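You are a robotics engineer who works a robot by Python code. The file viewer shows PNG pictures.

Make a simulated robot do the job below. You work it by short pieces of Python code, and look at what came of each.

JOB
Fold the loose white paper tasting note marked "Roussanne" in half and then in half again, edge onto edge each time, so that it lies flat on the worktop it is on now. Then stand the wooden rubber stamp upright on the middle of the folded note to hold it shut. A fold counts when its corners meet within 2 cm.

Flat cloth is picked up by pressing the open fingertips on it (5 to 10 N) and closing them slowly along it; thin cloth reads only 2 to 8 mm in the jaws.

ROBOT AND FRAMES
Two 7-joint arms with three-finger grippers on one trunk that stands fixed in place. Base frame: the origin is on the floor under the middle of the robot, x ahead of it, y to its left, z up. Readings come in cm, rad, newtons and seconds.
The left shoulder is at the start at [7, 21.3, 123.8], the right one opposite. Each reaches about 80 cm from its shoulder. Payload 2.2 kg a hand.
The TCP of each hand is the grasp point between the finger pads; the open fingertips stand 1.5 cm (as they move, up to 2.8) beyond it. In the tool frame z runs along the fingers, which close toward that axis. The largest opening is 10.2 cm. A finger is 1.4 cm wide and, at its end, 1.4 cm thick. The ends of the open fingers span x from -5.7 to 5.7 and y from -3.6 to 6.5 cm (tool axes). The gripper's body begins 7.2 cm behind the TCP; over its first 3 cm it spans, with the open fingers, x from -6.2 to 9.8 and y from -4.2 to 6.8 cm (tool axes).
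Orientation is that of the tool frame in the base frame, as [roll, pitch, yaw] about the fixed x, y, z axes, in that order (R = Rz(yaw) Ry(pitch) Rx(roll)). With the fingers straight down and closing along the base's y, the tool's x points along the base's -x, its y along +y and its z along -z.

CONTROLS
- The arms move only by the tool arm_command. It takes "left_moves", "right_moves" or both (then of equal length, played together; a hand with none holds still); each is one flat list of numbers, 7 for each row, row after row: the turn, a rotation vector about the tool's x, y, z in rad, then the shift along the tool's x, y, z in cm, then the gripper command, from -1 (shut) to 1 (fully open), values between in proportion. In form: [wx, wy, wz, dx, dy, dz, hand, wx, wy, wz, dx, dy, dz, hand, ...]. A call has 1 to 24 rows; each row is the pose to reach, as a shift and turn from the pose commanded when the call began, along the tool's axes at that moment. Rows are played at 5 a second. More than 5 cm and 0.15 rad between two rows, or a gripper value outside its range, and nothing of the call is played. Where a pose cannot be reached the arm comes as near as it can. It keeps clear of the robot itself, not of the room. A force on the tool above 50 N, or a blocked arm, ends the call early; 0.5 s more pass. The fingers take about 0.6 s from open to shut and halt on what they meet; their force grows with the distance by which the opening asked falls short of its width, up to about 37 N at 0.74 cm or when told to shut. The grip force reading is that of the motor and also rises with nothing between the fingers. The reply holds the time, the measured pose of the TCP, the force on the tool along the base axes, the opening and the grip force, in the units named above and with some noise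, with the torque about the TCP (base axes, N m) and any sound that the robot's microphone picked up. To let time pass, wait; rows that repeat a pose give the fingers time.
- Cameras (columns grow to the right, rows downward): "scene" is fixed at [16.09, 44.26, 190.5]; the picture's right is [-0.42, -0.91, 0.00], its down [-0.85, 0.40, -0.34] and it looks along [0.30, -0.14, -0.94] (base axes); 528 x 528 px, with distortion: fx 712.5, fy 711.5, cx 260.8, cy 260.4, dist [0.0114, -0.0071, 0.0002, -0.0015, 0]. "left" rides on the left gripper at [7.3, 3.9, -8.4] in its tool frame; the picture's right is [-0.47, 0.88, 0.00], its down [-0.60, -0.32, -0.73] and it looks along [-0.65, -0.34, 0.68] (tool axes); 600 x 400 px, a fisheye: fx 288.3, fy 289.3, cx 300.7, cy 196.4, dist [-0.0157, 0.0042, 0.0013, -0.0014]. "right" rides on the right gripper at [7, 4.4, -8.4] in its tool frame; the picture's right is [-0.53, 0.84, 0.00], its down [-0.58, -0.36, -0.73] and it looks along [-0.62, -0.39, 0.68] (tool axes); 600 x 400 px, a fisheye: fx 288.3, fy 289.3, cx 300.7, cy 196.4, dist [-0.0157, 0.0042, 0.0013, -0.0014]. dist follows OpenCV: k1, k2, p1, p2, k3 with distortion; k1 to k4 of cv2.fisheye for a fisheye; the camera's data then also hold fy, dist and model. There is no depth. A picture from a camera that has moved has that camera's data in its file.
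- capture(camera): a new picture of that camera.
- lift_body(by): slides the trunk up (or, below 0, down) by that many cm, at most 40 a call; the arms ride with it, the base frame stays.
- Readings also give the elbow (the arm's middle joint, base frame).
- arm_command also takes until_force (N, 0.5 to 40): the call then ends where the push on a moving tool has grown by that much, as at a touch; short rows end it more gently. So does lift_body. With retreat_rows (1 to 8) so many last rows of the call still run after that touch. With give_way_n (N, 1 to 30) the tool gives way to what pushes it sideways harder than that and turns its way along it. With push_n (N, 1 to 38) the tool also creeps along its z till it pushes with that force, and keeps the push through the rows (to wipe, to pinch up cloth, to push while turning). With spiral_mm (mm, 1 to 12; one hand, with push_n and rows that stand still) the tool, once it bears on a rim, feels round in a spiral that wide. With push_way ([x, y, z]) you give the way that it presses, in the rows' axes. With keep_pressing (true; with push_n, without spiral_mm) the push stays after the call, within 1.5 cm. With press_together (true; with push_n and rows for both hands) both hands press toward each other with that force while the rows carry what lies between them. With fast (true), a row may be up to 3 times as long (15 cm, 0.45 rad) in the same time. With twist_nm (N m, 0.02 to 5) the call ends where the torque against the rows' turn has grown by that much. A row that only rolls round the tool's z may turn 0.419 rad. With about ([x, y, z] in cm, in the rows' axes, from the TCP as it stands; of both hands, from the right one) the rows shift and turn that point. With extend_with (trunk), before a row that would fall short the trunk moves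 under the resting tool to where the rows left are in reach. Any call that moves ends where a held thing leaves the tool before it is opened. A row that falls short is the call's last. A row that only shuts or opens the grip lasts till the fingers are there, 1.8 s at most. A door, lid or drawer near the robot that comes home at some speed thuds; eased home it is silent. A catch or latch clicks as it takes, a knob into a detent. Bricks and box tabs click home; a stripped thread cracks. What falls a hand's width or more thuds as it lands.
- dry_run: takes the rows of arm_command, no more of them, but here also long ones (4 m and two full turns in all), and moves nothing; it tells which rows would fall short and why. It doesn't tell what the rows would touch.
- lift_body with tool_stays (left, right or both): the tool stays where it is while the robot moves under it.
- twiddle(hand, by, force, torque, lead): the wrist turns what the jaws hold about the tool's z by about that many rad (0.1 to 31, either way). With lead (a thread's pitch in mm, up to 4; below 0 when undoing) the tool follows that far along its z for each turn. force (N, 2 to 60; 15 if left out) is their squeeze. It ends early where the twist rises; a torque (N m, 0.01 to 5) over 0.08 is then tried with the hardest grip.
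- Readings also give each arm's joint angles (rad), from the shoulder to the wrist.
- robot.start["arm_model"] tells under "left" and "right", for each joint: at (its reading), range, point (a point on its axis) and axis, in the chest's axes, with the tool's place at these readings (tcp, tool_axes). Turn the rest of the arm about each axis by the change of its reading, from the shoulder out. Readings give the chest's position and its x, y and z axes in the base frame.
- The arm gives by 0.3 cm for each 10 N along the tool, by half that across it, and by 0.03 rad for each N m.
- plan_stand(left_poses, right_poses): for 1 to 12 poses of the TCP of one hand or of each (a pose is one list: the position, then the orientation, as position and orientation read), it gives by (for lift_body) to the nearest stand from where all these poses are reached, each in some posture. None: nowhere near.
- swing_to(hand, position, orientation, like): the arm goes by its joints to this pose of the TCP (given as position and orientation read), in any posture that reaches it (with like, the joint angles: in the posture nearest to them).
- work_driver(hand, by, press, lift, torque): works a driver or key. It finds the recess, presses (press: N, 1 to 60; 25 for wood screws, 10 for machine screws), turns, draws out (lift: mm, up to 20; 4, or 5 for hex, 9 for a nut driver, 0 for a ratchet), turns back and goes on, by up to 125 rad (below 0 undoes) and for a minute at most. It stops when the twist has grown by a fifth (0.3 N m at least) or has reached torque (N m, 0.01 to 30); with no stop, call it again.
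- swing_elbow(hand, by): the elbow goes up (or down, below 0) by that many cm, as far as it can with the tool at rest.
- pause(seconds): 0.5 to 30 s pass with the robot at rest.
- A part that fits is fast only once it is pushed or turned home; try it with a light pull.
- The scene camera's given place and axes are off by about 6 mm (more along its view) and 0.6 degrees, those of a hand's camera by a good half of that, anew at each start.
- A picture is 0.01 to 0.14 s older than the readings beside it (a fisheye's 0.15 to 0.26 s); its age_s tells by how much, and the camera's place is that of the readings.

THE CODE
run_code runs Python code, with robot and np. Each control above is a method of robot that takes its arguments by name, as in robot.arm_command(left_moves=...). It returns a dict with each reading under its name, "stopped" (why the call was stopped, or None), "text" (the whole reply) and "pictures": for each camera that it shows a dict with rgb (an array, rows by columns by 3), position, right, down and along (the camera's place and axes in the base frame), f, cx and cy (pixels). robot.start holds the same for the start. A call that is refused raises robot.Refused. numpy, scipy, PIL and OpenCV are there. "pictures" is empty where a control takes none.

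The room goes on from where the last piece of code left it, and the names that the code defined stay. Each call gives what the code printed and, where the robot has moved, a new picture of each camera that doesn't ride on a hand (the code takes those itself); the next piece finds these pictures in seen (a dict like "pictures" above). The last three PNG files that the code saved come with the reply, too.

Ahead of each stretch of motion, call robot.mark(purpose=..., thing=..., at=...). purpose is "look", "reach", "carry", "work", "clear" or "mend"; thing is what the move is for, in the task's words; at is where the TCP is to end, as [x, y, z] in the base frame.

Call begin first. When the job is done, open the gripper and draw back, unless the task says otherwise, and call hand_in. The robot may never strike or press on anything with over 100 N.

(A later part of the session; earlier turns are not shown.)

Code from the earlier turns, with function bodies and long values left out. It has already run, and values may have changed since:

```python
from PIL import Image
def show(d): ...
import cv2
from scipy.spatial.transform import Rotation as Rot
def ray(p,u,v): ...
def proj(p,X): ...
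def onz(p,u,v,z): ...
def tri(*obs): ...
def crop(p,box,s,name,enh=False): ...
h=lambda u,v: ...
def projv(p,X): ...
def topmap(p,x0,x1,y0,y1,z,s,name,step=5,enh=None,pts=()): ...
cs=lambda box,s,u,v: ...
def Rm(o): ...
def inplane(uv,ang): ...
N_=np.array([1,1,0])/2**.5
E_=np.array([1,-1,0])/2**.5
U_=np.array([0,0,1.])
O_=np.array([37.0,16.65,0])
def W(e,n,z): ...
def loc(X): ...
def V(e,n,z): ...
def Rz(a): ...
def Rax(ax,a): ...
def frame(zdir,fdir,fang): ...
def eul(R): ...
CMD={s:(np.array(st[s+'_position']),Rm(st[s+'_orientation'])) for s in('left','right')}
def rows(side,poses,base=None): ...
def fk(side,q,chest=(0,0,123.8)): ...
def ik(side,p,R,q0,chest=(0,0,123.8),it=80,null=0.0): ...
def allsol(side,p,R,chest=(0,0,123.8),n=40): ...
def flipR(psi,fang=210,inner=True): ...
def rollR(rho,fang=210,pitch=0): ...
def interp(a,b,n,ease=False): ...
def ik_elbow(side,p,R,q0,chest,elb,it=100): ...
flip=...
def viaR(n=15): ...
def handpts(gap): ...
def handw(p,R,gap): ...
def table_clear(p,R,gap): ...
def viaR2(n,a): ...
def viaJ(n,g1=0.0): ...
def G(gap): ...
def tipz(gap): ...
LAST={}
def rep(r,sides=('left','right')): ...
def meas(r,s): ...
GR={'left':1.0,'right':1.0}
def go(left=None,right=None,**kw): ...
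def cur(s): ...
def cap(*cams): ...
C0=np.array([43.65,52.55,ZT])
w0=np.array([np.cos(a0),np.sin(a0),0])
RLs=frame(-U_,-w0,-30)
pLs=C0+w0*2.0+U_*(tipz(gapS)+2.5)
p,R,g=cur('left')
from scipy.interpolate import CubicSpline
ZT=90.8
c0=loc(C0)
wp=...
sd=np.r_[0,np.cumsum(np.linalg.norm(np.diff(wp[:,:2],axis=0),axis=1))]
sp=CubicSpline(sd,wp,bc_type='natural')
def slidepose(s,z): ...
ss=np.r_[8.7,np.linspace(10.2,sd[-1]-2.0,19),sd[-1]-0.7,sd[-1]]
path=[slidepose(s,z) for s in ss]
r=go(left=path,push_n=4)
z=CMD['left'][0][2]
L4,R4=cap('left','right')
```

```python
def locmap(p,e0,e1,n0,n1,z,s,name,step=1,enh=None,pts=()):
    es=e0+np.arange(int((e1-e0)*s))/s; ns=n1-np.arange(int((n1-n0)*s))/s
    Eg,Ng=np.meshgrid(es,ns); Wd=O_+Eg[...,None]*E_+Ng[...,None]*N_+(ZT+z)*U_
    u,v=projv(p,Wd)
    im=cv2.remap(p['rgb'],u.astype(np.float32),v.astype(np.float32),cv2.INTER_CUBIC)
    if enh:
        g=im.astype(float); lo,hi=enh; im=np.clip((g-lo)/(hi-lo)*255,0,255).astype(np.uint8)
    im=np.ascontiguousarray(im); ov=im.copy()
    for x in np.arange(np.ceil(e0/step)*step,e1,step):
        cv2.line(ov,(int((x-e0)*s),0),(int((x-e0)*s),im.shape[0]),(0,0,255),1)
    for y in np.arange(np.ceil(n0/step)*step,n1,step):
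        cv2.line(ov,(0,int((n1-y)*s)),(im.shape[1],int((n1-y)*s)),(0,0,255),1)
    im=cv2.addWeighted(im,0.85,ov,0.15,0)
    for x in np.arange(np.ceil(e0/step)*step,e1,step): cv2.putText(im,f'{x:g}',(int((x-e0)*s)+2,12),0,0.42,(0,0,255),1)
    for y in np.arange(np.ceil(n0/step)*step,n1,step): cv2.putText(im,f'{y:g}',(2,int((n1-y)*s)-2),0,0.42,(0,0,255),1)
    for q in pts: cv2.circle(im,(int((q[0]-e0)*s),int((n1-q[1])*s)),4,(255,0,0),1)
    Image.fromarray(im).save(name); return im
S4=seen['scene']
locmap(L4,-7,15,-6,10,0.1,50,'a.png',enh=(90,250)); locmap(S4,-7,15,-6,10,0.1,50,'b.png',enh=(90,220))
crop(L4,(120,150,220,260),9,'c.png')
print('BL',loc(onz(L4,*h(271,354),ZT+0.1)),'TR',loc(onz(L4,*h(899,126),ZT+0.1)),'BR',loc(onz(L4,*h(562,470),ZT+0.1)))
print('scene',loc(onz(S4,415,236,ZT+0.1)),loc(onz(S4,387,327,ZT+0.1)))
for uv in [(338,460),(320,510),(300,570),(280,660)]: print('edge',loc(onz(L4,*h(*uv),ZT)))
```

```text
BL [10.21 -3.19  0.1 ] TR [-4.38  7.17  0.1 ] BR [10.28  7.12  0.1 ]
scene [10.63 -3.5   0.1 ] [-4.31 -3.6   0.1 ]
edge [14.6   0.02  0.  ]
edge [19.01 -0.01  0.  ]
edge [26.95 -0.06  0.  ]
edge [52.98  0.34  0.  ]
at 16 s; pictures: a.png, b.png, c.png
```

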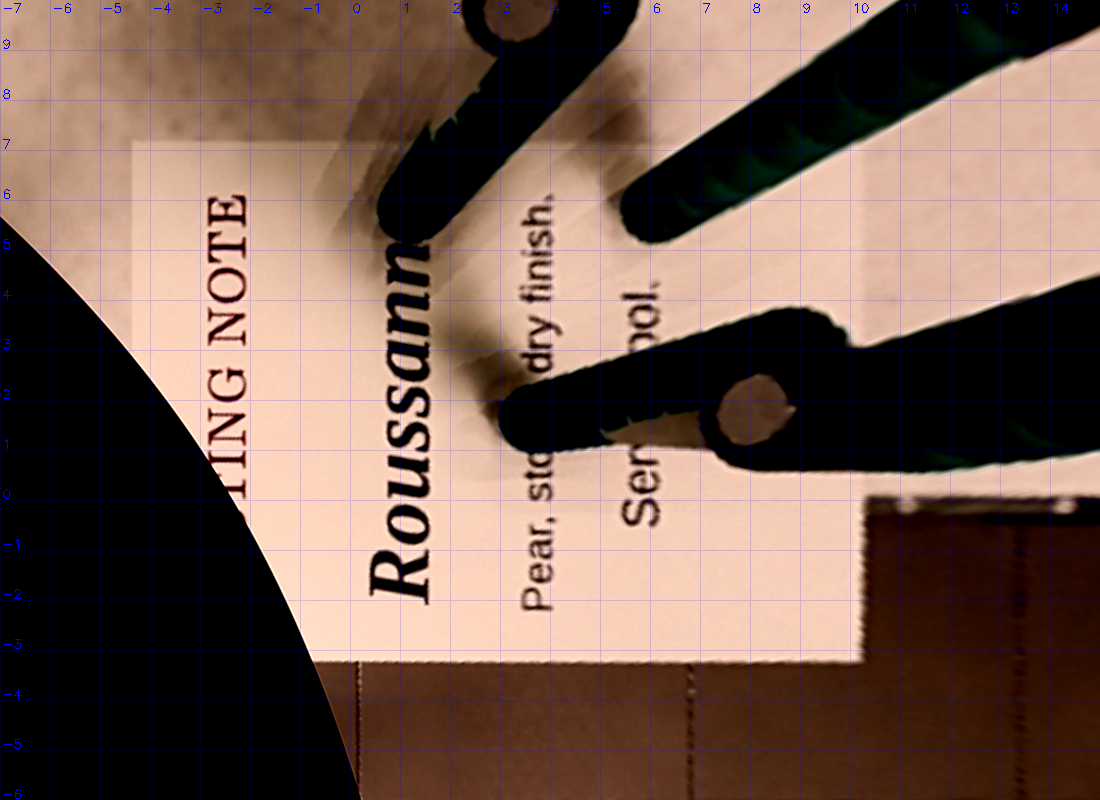

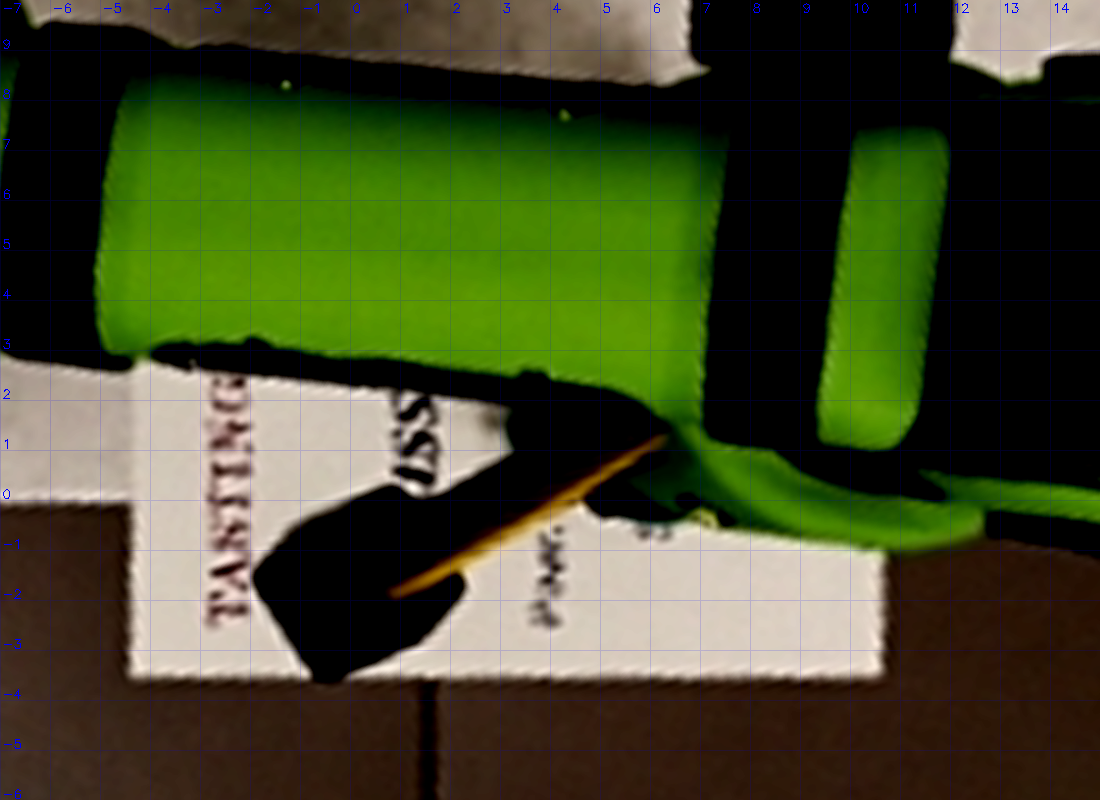

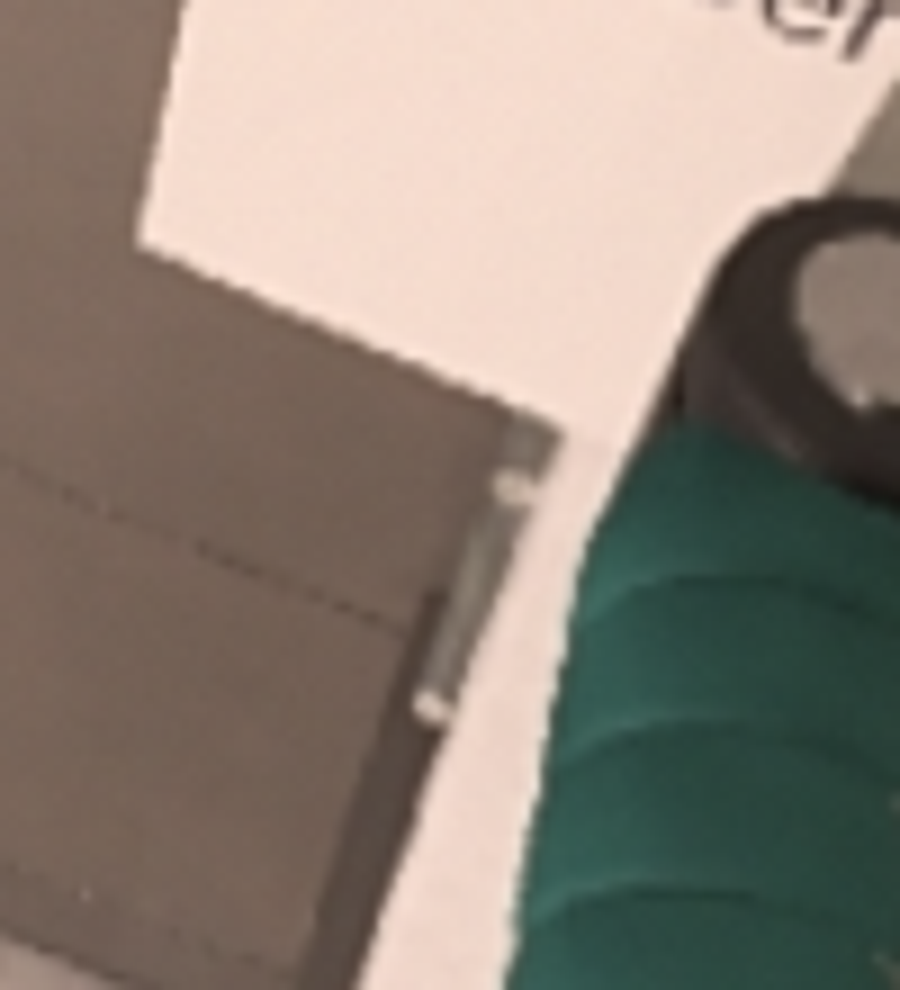

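```python
eB=10.38-1.3
tg=(W(eB,-7.0,-0.6),rollR(0),G(3.8))
a=cur('right'); path=[]
n=7
for i in range(1,n+1):
    t=i/n; t=0.5*t+0.5*(3*t*t-2*t**3)
    l0=loc(a[0]); l1=loc(tg[0]); l=l0+(l1-l0)*np.array([t,t**1.6,1-(1-t)**1.6])
    path.append((W(*l),rollR(0),a[2]+(tg[2]-a[2])*min(1,t*1.3)))
print(robot.dry_run(right_moves=rows('right',path+flip[1:]))['text'])
robot.mark(purpose='reach',thing='tasting note',at=list(map(float,W(eB,-3.1,-0.2))))
r=go(right=path)
L5,R5=cap('left','right')
```

```text
right hand would fall short: row 15 (row 15: the arm would meet the robot's body; short by 0.3 cm and 0.506 rad; another posture of the arm reaches the last pose; with extend_with the robot looks for a place from which the rows are in reach)
t 17.8 stopped None
right loc [ 9.15 -7.11 -0.62] F [-0.3, 0.7, -0.1] M [0.01, -0.01, 0.0] gap 3.55 gf 0.0 q [0.789, 0.532, -1.984, 1.88, -1.269, -1.002, 1.539] elb [ 27.97 -44.13  12.96]
at 18 s; pictures: scene, left.png, right.png
```

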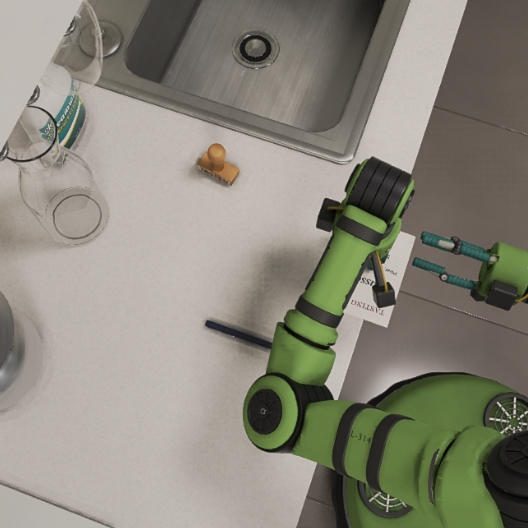

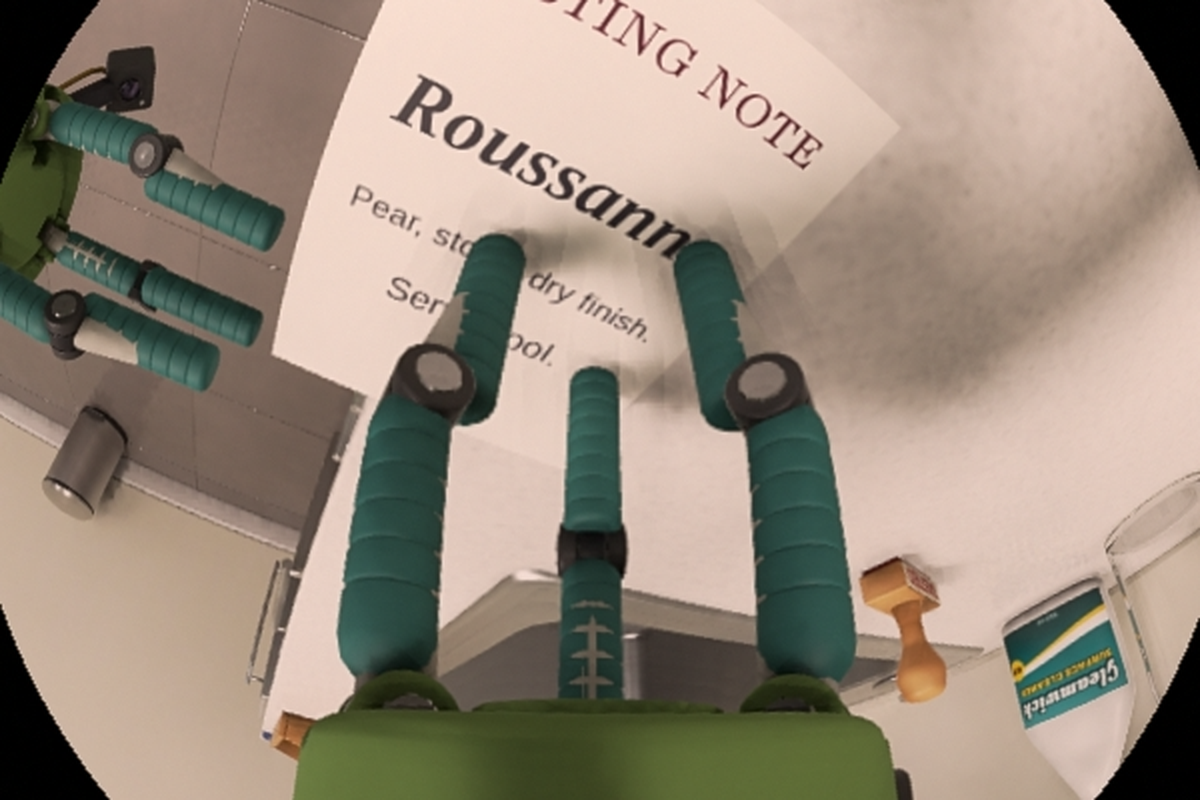

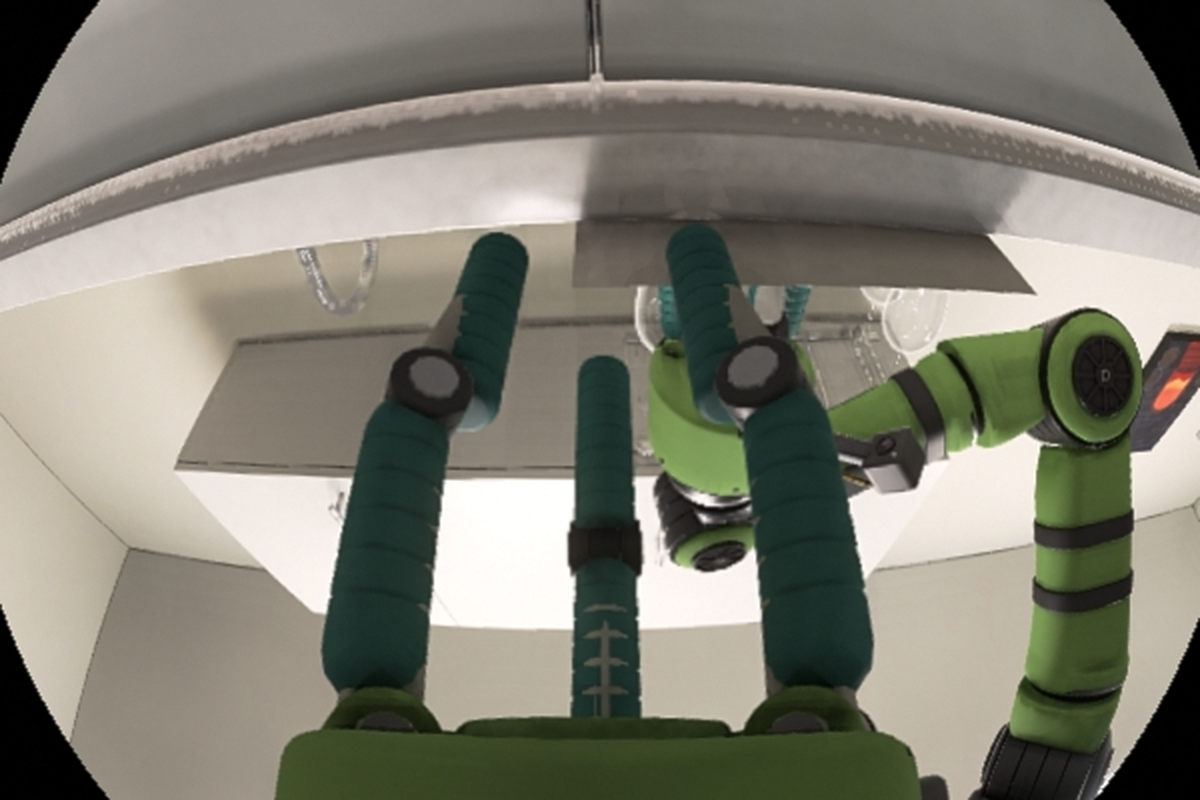

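```python
X,e=tri((L5,*h(272,354)),(R5,*h(573,287))); print('corner',loc(X),e)
for uv in [(573,287),(1036,294),(576,221),(989,235)]: print(uv,loc(onz(R5,*h(*uv),ZT)))
for a,b in [((270,228),(695,245)),((252,328),(500,255)),((207,367),(603,370))]:
    X,e=tri((L5,*h(*a)),(R5,*h(*b))); print('tip',loc(X),e)
r=LAST['r']; pR_,RR_=meas(r,'right')
rr=3.55/2+0.7
im=Image.fromarray(L5['rgb']).resize((1800,1200),Image.BICUBIC); im=np.array(im)
for a in (90,-30,210):
    for zz in (2.8,2.1,-2.1):
        X=pR_+RR_@np.array([rr*np.cos(np.radians(a)),rr*np.sin(np.radians(a)),zz]); u,v=proj(L5,X); cv2.circle(im,(int(u*3+1),int(v*3+1)),4,(255,0,0),-1)
Image.fromarray(im[:700,:700]).save('a.png')
im=np.array(Image.fromarray(R5['rgb']).resize((1800,1200),Image.BICUBIC))
for a in (90,-30,210):
    for zz in (2.8,2.1,-2.1):
        X=pR_+RR_@np.array([rr*np.cos(np.radians(a)),rr*np.sin(np.radians(a)),zz]); u,v=proj(R5,X); cv2.circle(im,(int(u*3+1),int(v*3+1)),4,(255,0,0),-1)
Image.fromarray(im[200:950,500:1300]).save('b.png')
```

```text
corner [ 9.8  -3.08  0.35] [0.07, 0.07]
(573, 287) [ 9.72 -3.45  0.  ]
(1036, 294) [-4.72 -3.38  0.  ]
(576, 221) [ 9.78 -0.04  0.  ]
(989, 235) [-4.74 -0.    0.  ]
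tip [ 6.96 -4.53 -1.72] [0.2, 0.2]
tip [11.31 -4.46 -1.6 ] [0.13, 0.13]
tip [ 9.06 -4.41  2.22] [0.11, 0.11]
at 18 s; pictures: a.png, b.png
```

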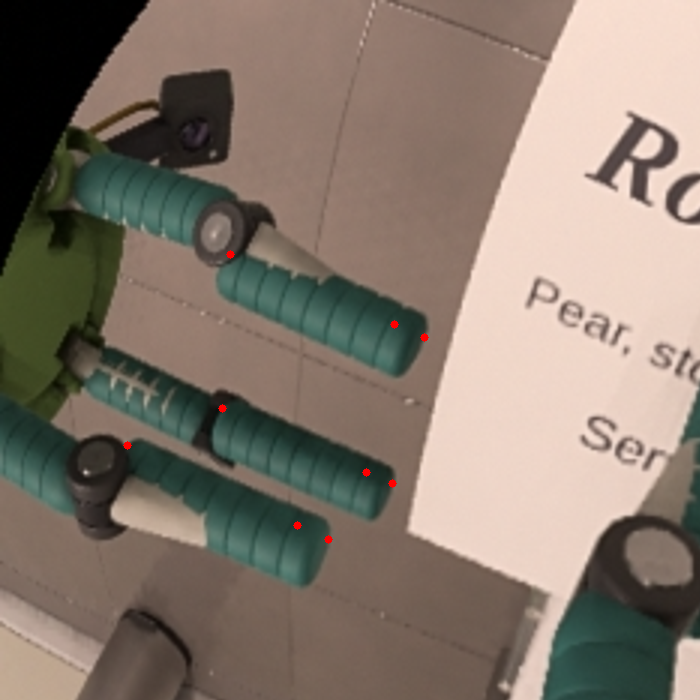

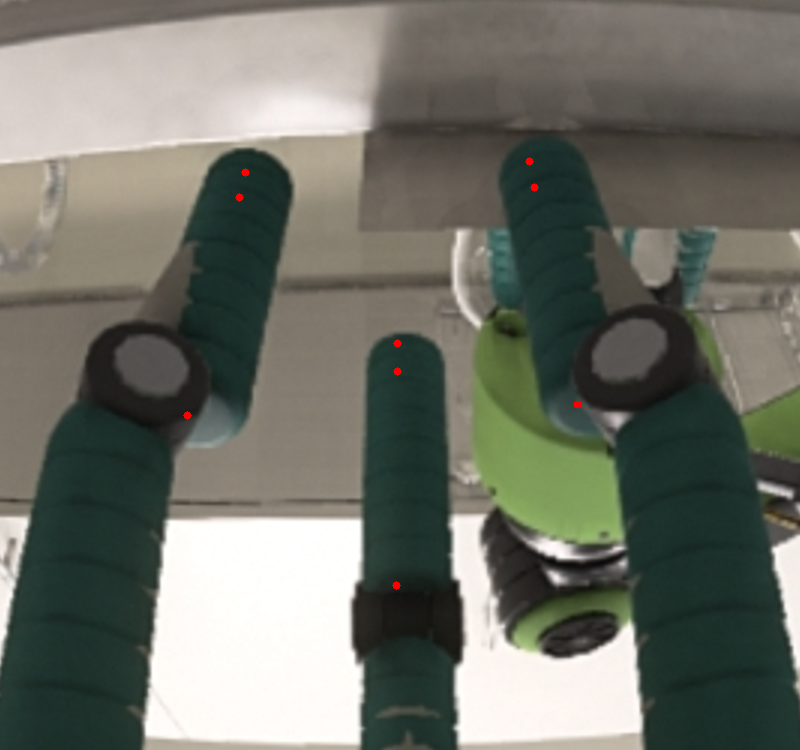

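```python
eB=8.55
path=[(W(8.85,-6.4,-0.55),rollR(0),G(3.8)),(W(8.65,-5.2,-0.5),rollR(0),G(3.6)),(W(eB,-4.0,-0.45),rollR(0),G(3.2)),(W(eB,-3.3,-0.35),rollR(0),G(2.6)),(W(eB,-3.2,-0.25),rollR(0),G(1.8)),(W(eB,-3.2,-0.15),rollR(0),G(1.1)),(W(eB,-3.15,-0.1),rollR(0),G(0.6)),(W(eB,-3.15,-0.1),rollR(0),G(0.15)),(W(eB,-3.15,-0.1),rollR(0),G(0.15))]
robot.mark(purpose='reach',thing='tasting note',at=list(map(float,path[-1][0])))
r=go(right=path)
L6,R6=cap('left','right')
```

```text
t 20.5 stopped None
right loc [ 8.56 -3.2   0.01] F [-1.4, -0.5, 0.9] M [0.05, -0.02, -0.01] gap 0.1 gf 35.7 q [0.813, 0.433, -1.943, 1.796, -1.194, -0.969, 1.529] elb [ 27.12 -41.31  12.78]
at 21 s; pictures: scene, left.png, right.png
```

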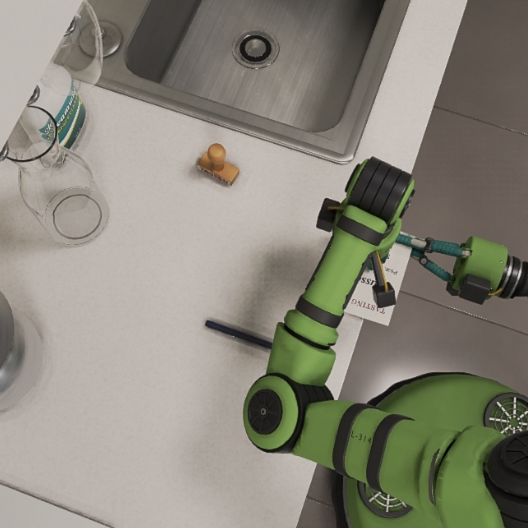

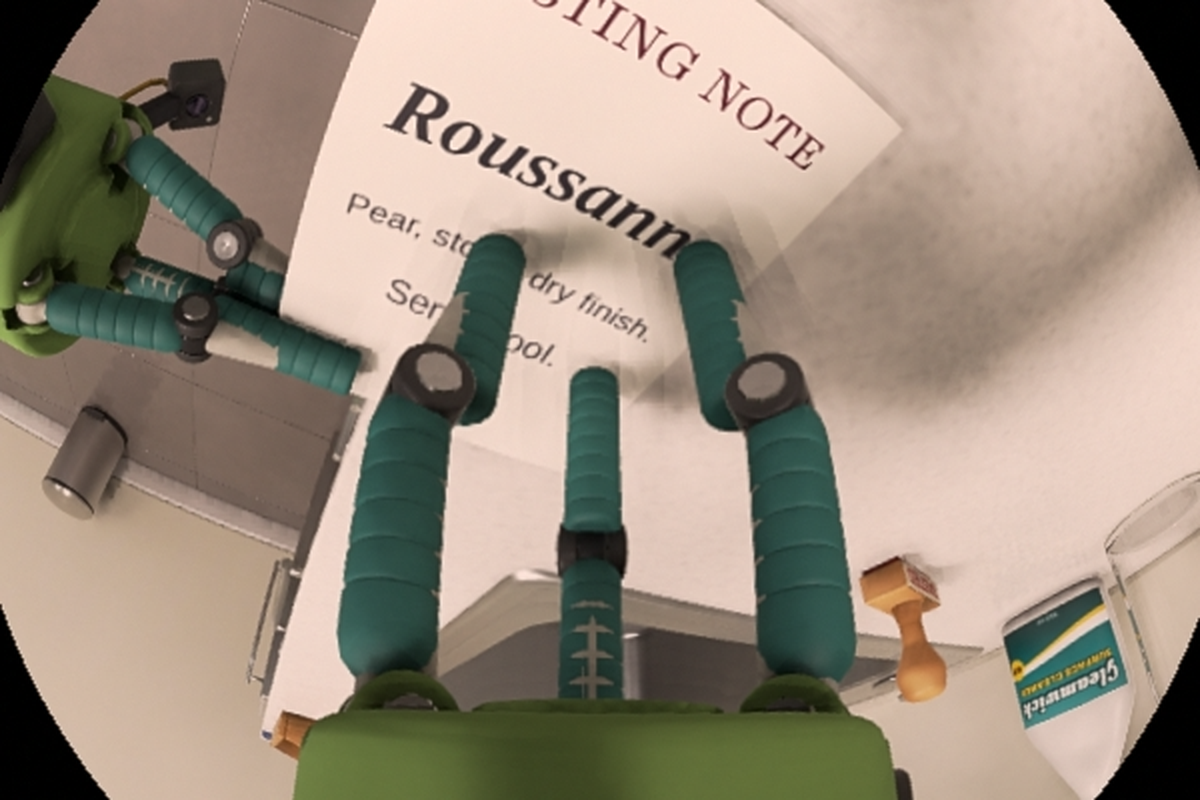

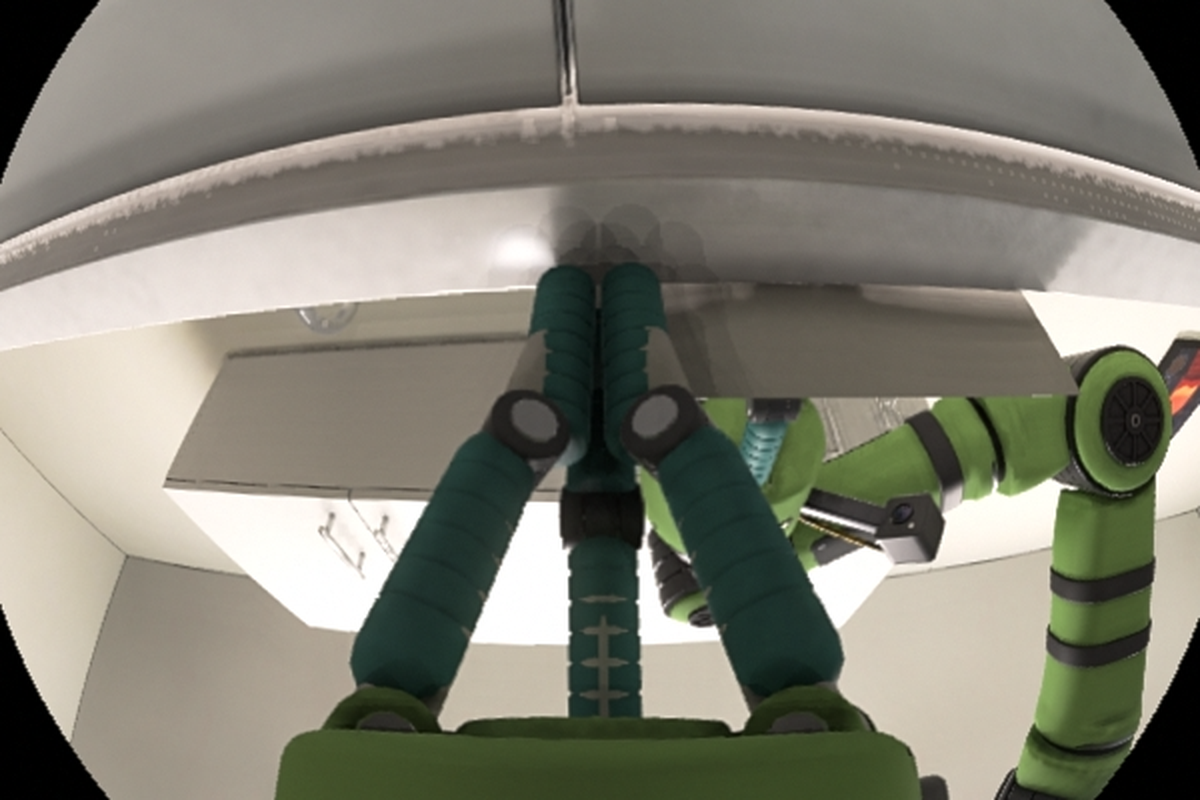

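```python
crop(L6,(90,110,220,230),8,'a.png')
def Bpose(e,ntip,z,rho,pitch,g):
    "e,z: axis 1.2 cm behind the tips"
    R=Rax(-E_,pitch)@rollR(rho); c=W(e,ntip-1.2,z); return (c-R[:,2]*1.5,R,g)
gB=GR['right']
print(loc(Bpose(8.55,-0.45,-0.1,0,0,gB)[0]),Bpose(8.55,-0.45,-0.1,0,6,gB)[1][:,2])
RA=frame(-U_,-E_,-30); gapA=1.9
pA=W(-5.2,8.8,2.8+1.6)
a=cur('left'); n=12; lp=[]; rp=[]
zs=[0.7,1.6,2.4,2.9,3.0,3.0,3.0,2.9,2.7,2.3,1.9,1.6]
for i in range(n):
    t=(i+1)/n; u=max(0,(i-0.5)/(n-1.5)); u=3*u*u-2*u**3
    p=a[0]*(1-u)+pA*u; p[2]=ZT+2.9+zs[i]
    tr=max(0,i/(n-1))
    lp.append((p,Rz(-90*tr)@a[1],a[2]+(G(gapA)-a[2])*tr))
print(Rot.from_matrix(lp[-1][1].T@RA).magnitude())
B=[(8.55,-0.45,-0.05,3),(8.55,-0.45,0.4,11),(8.55,-0.45,1.0,19),(8.55,-0.45,1.55,27),(8.55,-0.35,1.9,33),(8.53,0.1,2.0,37),(8.5,0.7,2.0,40),(8.5,1.35,2.0,42),(8.48,2.0,2.0,44),(8.46,2.55,2.0,45),(8.45,2.9,2.0,45),(8.45,3.05,2.0,45)]
rp=[Bpose(*b,0,gB) for b in B]
fl=[Bpose(-4.9+x,3.05,z,th+30,6*th/180,gB) for th,x,z in[(45,12.3,3),(90,9.8,5),(130,6.8,5.4),(160,4.3,4.2),(178,2.6,2.6),(180,1.6,1.4)]]
hold=(pA-U_*1.6,RA,G(gapA))
print(robot.dry_run(left_moves=rows('left',lp+[hold]*6),right_moves=rows('right',rp+fl))['text'])
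```

```text
[ 8.55 -3.15 -0.1 ] [ 0.7  0.7 -0.1]
1.923975326994547e-16
every row is in reach
at 21 s; pictures: scene, a.png
```

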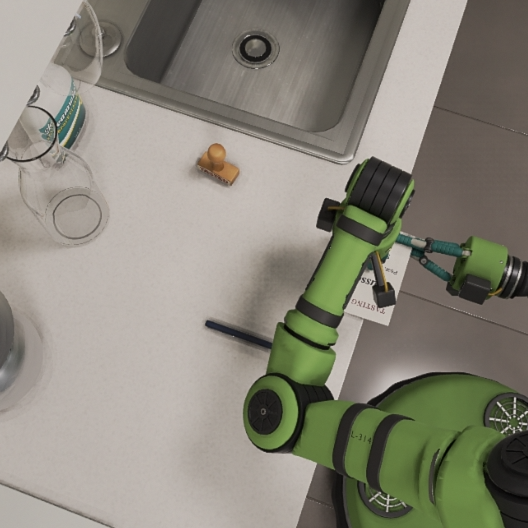

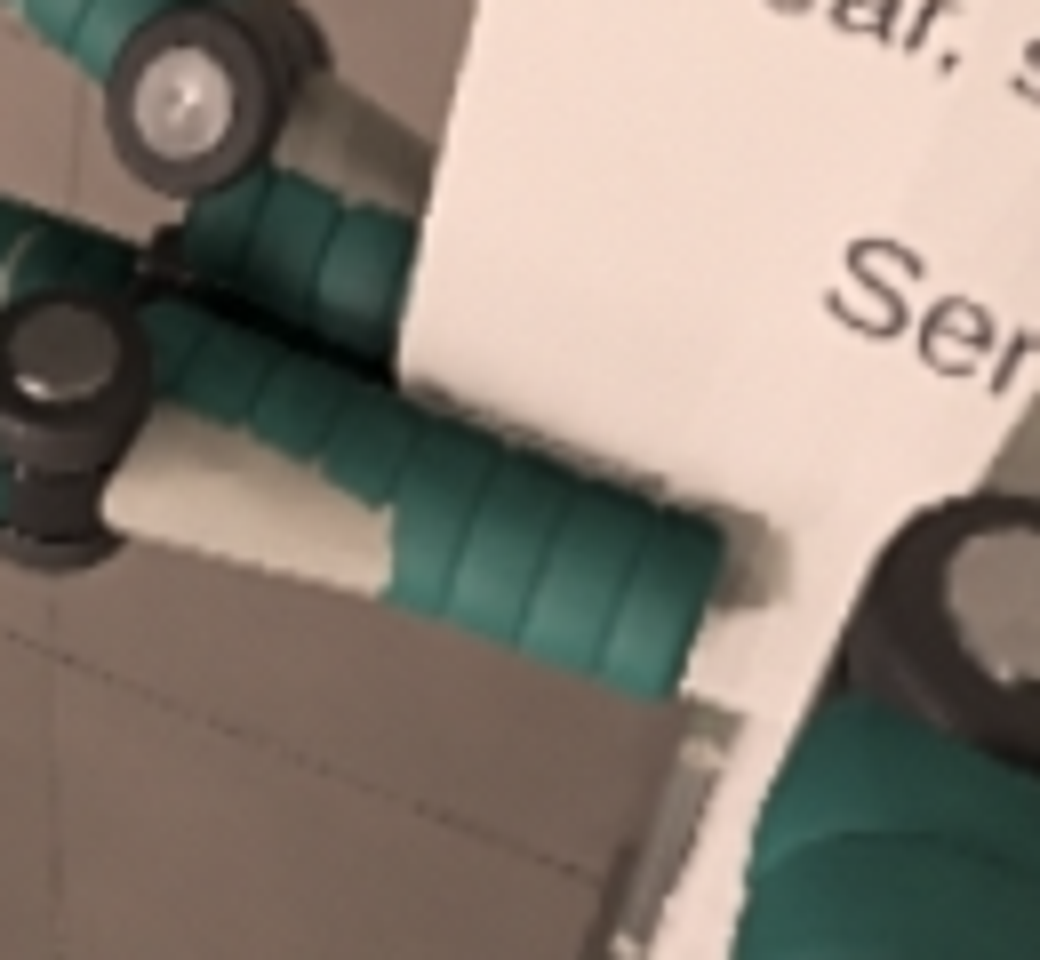

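```python
robot.mark(purpose='work',thing='tasting note',at=list(map(float,rp[-1][0])))
r=go(left=lp,right=rp)
L7,R7=cap('left','right')
```

```text
t 23.7 stopped None
left loc [-5.18  8.71  4.3 ] F [0.6, 0.7, -0.4] M [-0.01, 0.02, -0.02] gap 1.68 gf 0.1 q [0.951, 1.105, -1.094, 2.108, 1.299, -1.627, -0.38] elb [-33.15  10.15  24.64]
right loc [8.44 0.42 2.08] F [-0.8, 0.1, -0.6] M [0.0, 0.04, 0.0] gap 0.07 gf 35.7 q [0.963, 0.333, -2.018, 1.773, -1.038, -1.016, 0.757] elb [ 27.37 -36.85  15.51]
at 24 s; pictures: scene, left.png, right.png
```

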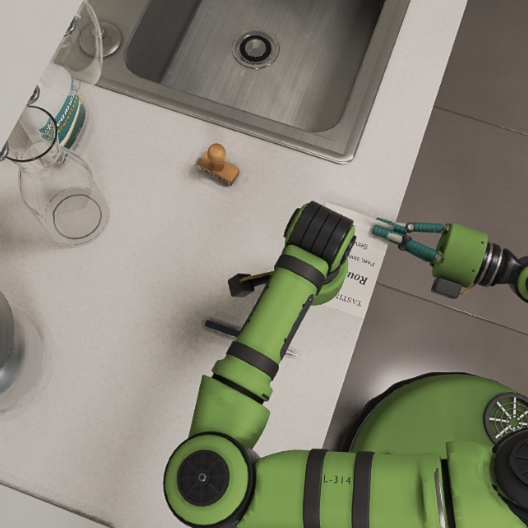

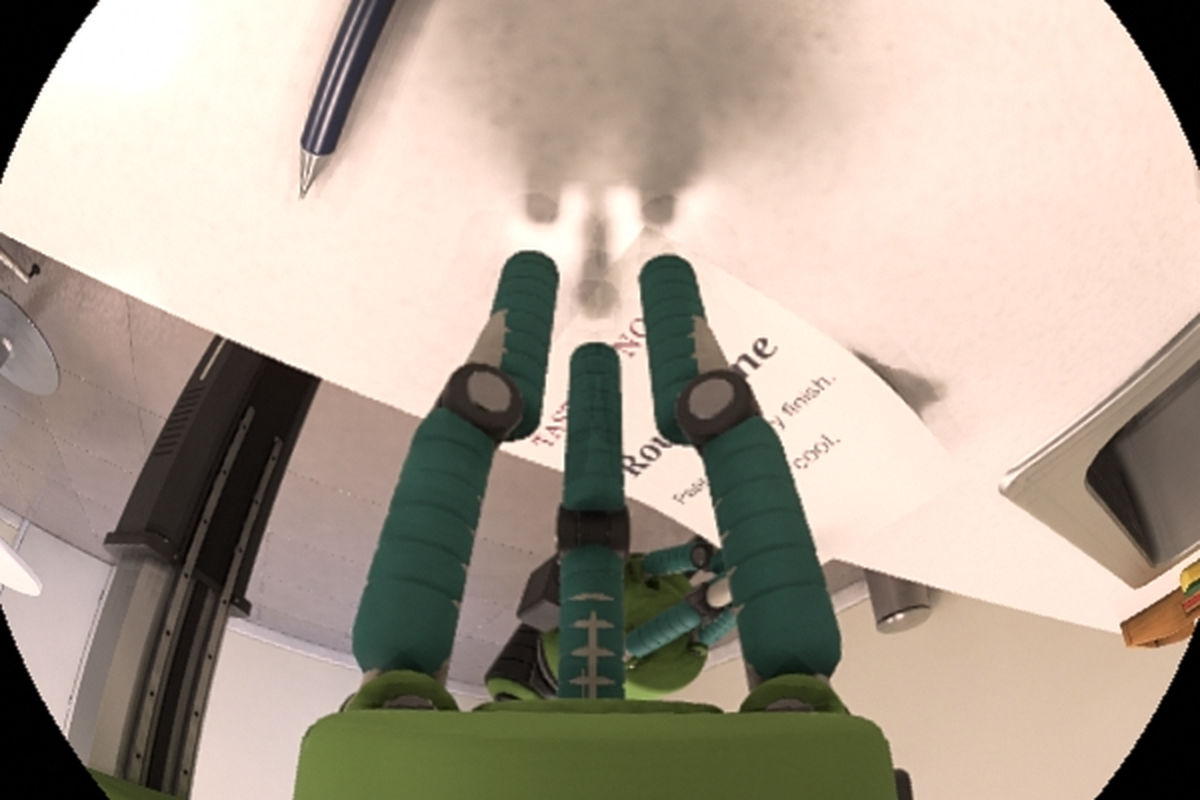

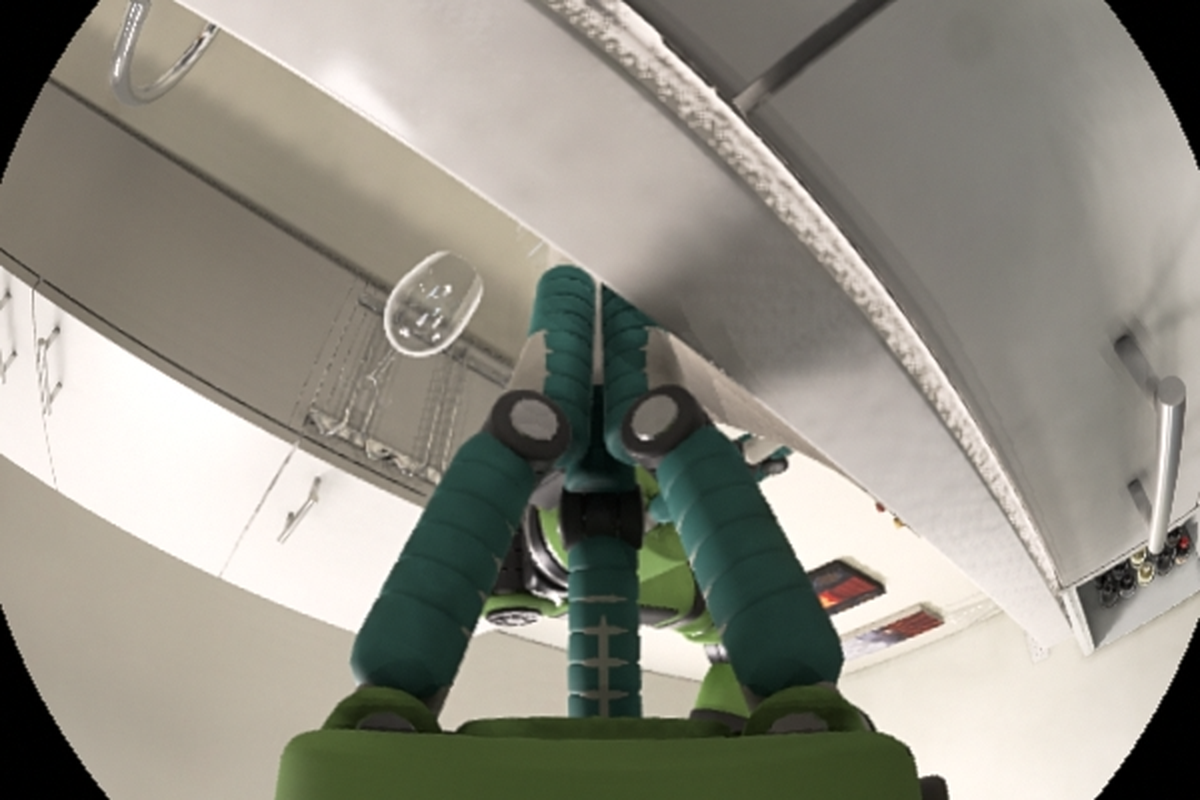

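```python
S7=seen['scene']; r7=LAST['r']
def overlay(p,r,side,name,box,s=3,extra=()):
    pp,RR=meas(r,side); gap=r[side+'_finger_gap']; rr=gap/2+0.7; zt=tipz(gap)
    im=np.array(Image.fromarray(p['rgb']).resize((p['rgb'].shape[1]*s,p['rgb'].shape[0]*s),Image.BICUBIC))
    for a in (90,-30,210):
        c=np.array([rr*np.cos(np.radians(a)),rr*np.sin(np.radians(a)),0])
        for zz in (zt-0.1,zt-2.0):
            ring=[proj(p,pp+RR@(c+[0.7*np.cos(t),0.7*np.sin(t),zz])) for t in np.linspace(0,6.283,24)]
            cv2.polylines(im,[((np.array(ring)+0.5)*s-0.5).round().astype(np.int32)],True,(255,0,0),1)
    for X in extra:
        u,v=proj(p,X); cv2.circle(im,(int((u+.5)*s),int((v+.5)*s)),3,(0,0,255),-1)
    Image.fromarray(im[box[1]*s:box[3]*s,box[0]*s:box[2]*s]).save(name)
overlay(L7,r7,'left','a.png',(220,90,380,230),6)
locmap(L7,-9,13,-2,14,0.0,50,'b.png',enh=(170,255)); locmap(S7,-9,13,-3,13,0.0,50,'c.png',enh=(90,220))
```

```text
at 24 s; pictures: a.png, b.png, c.png
```

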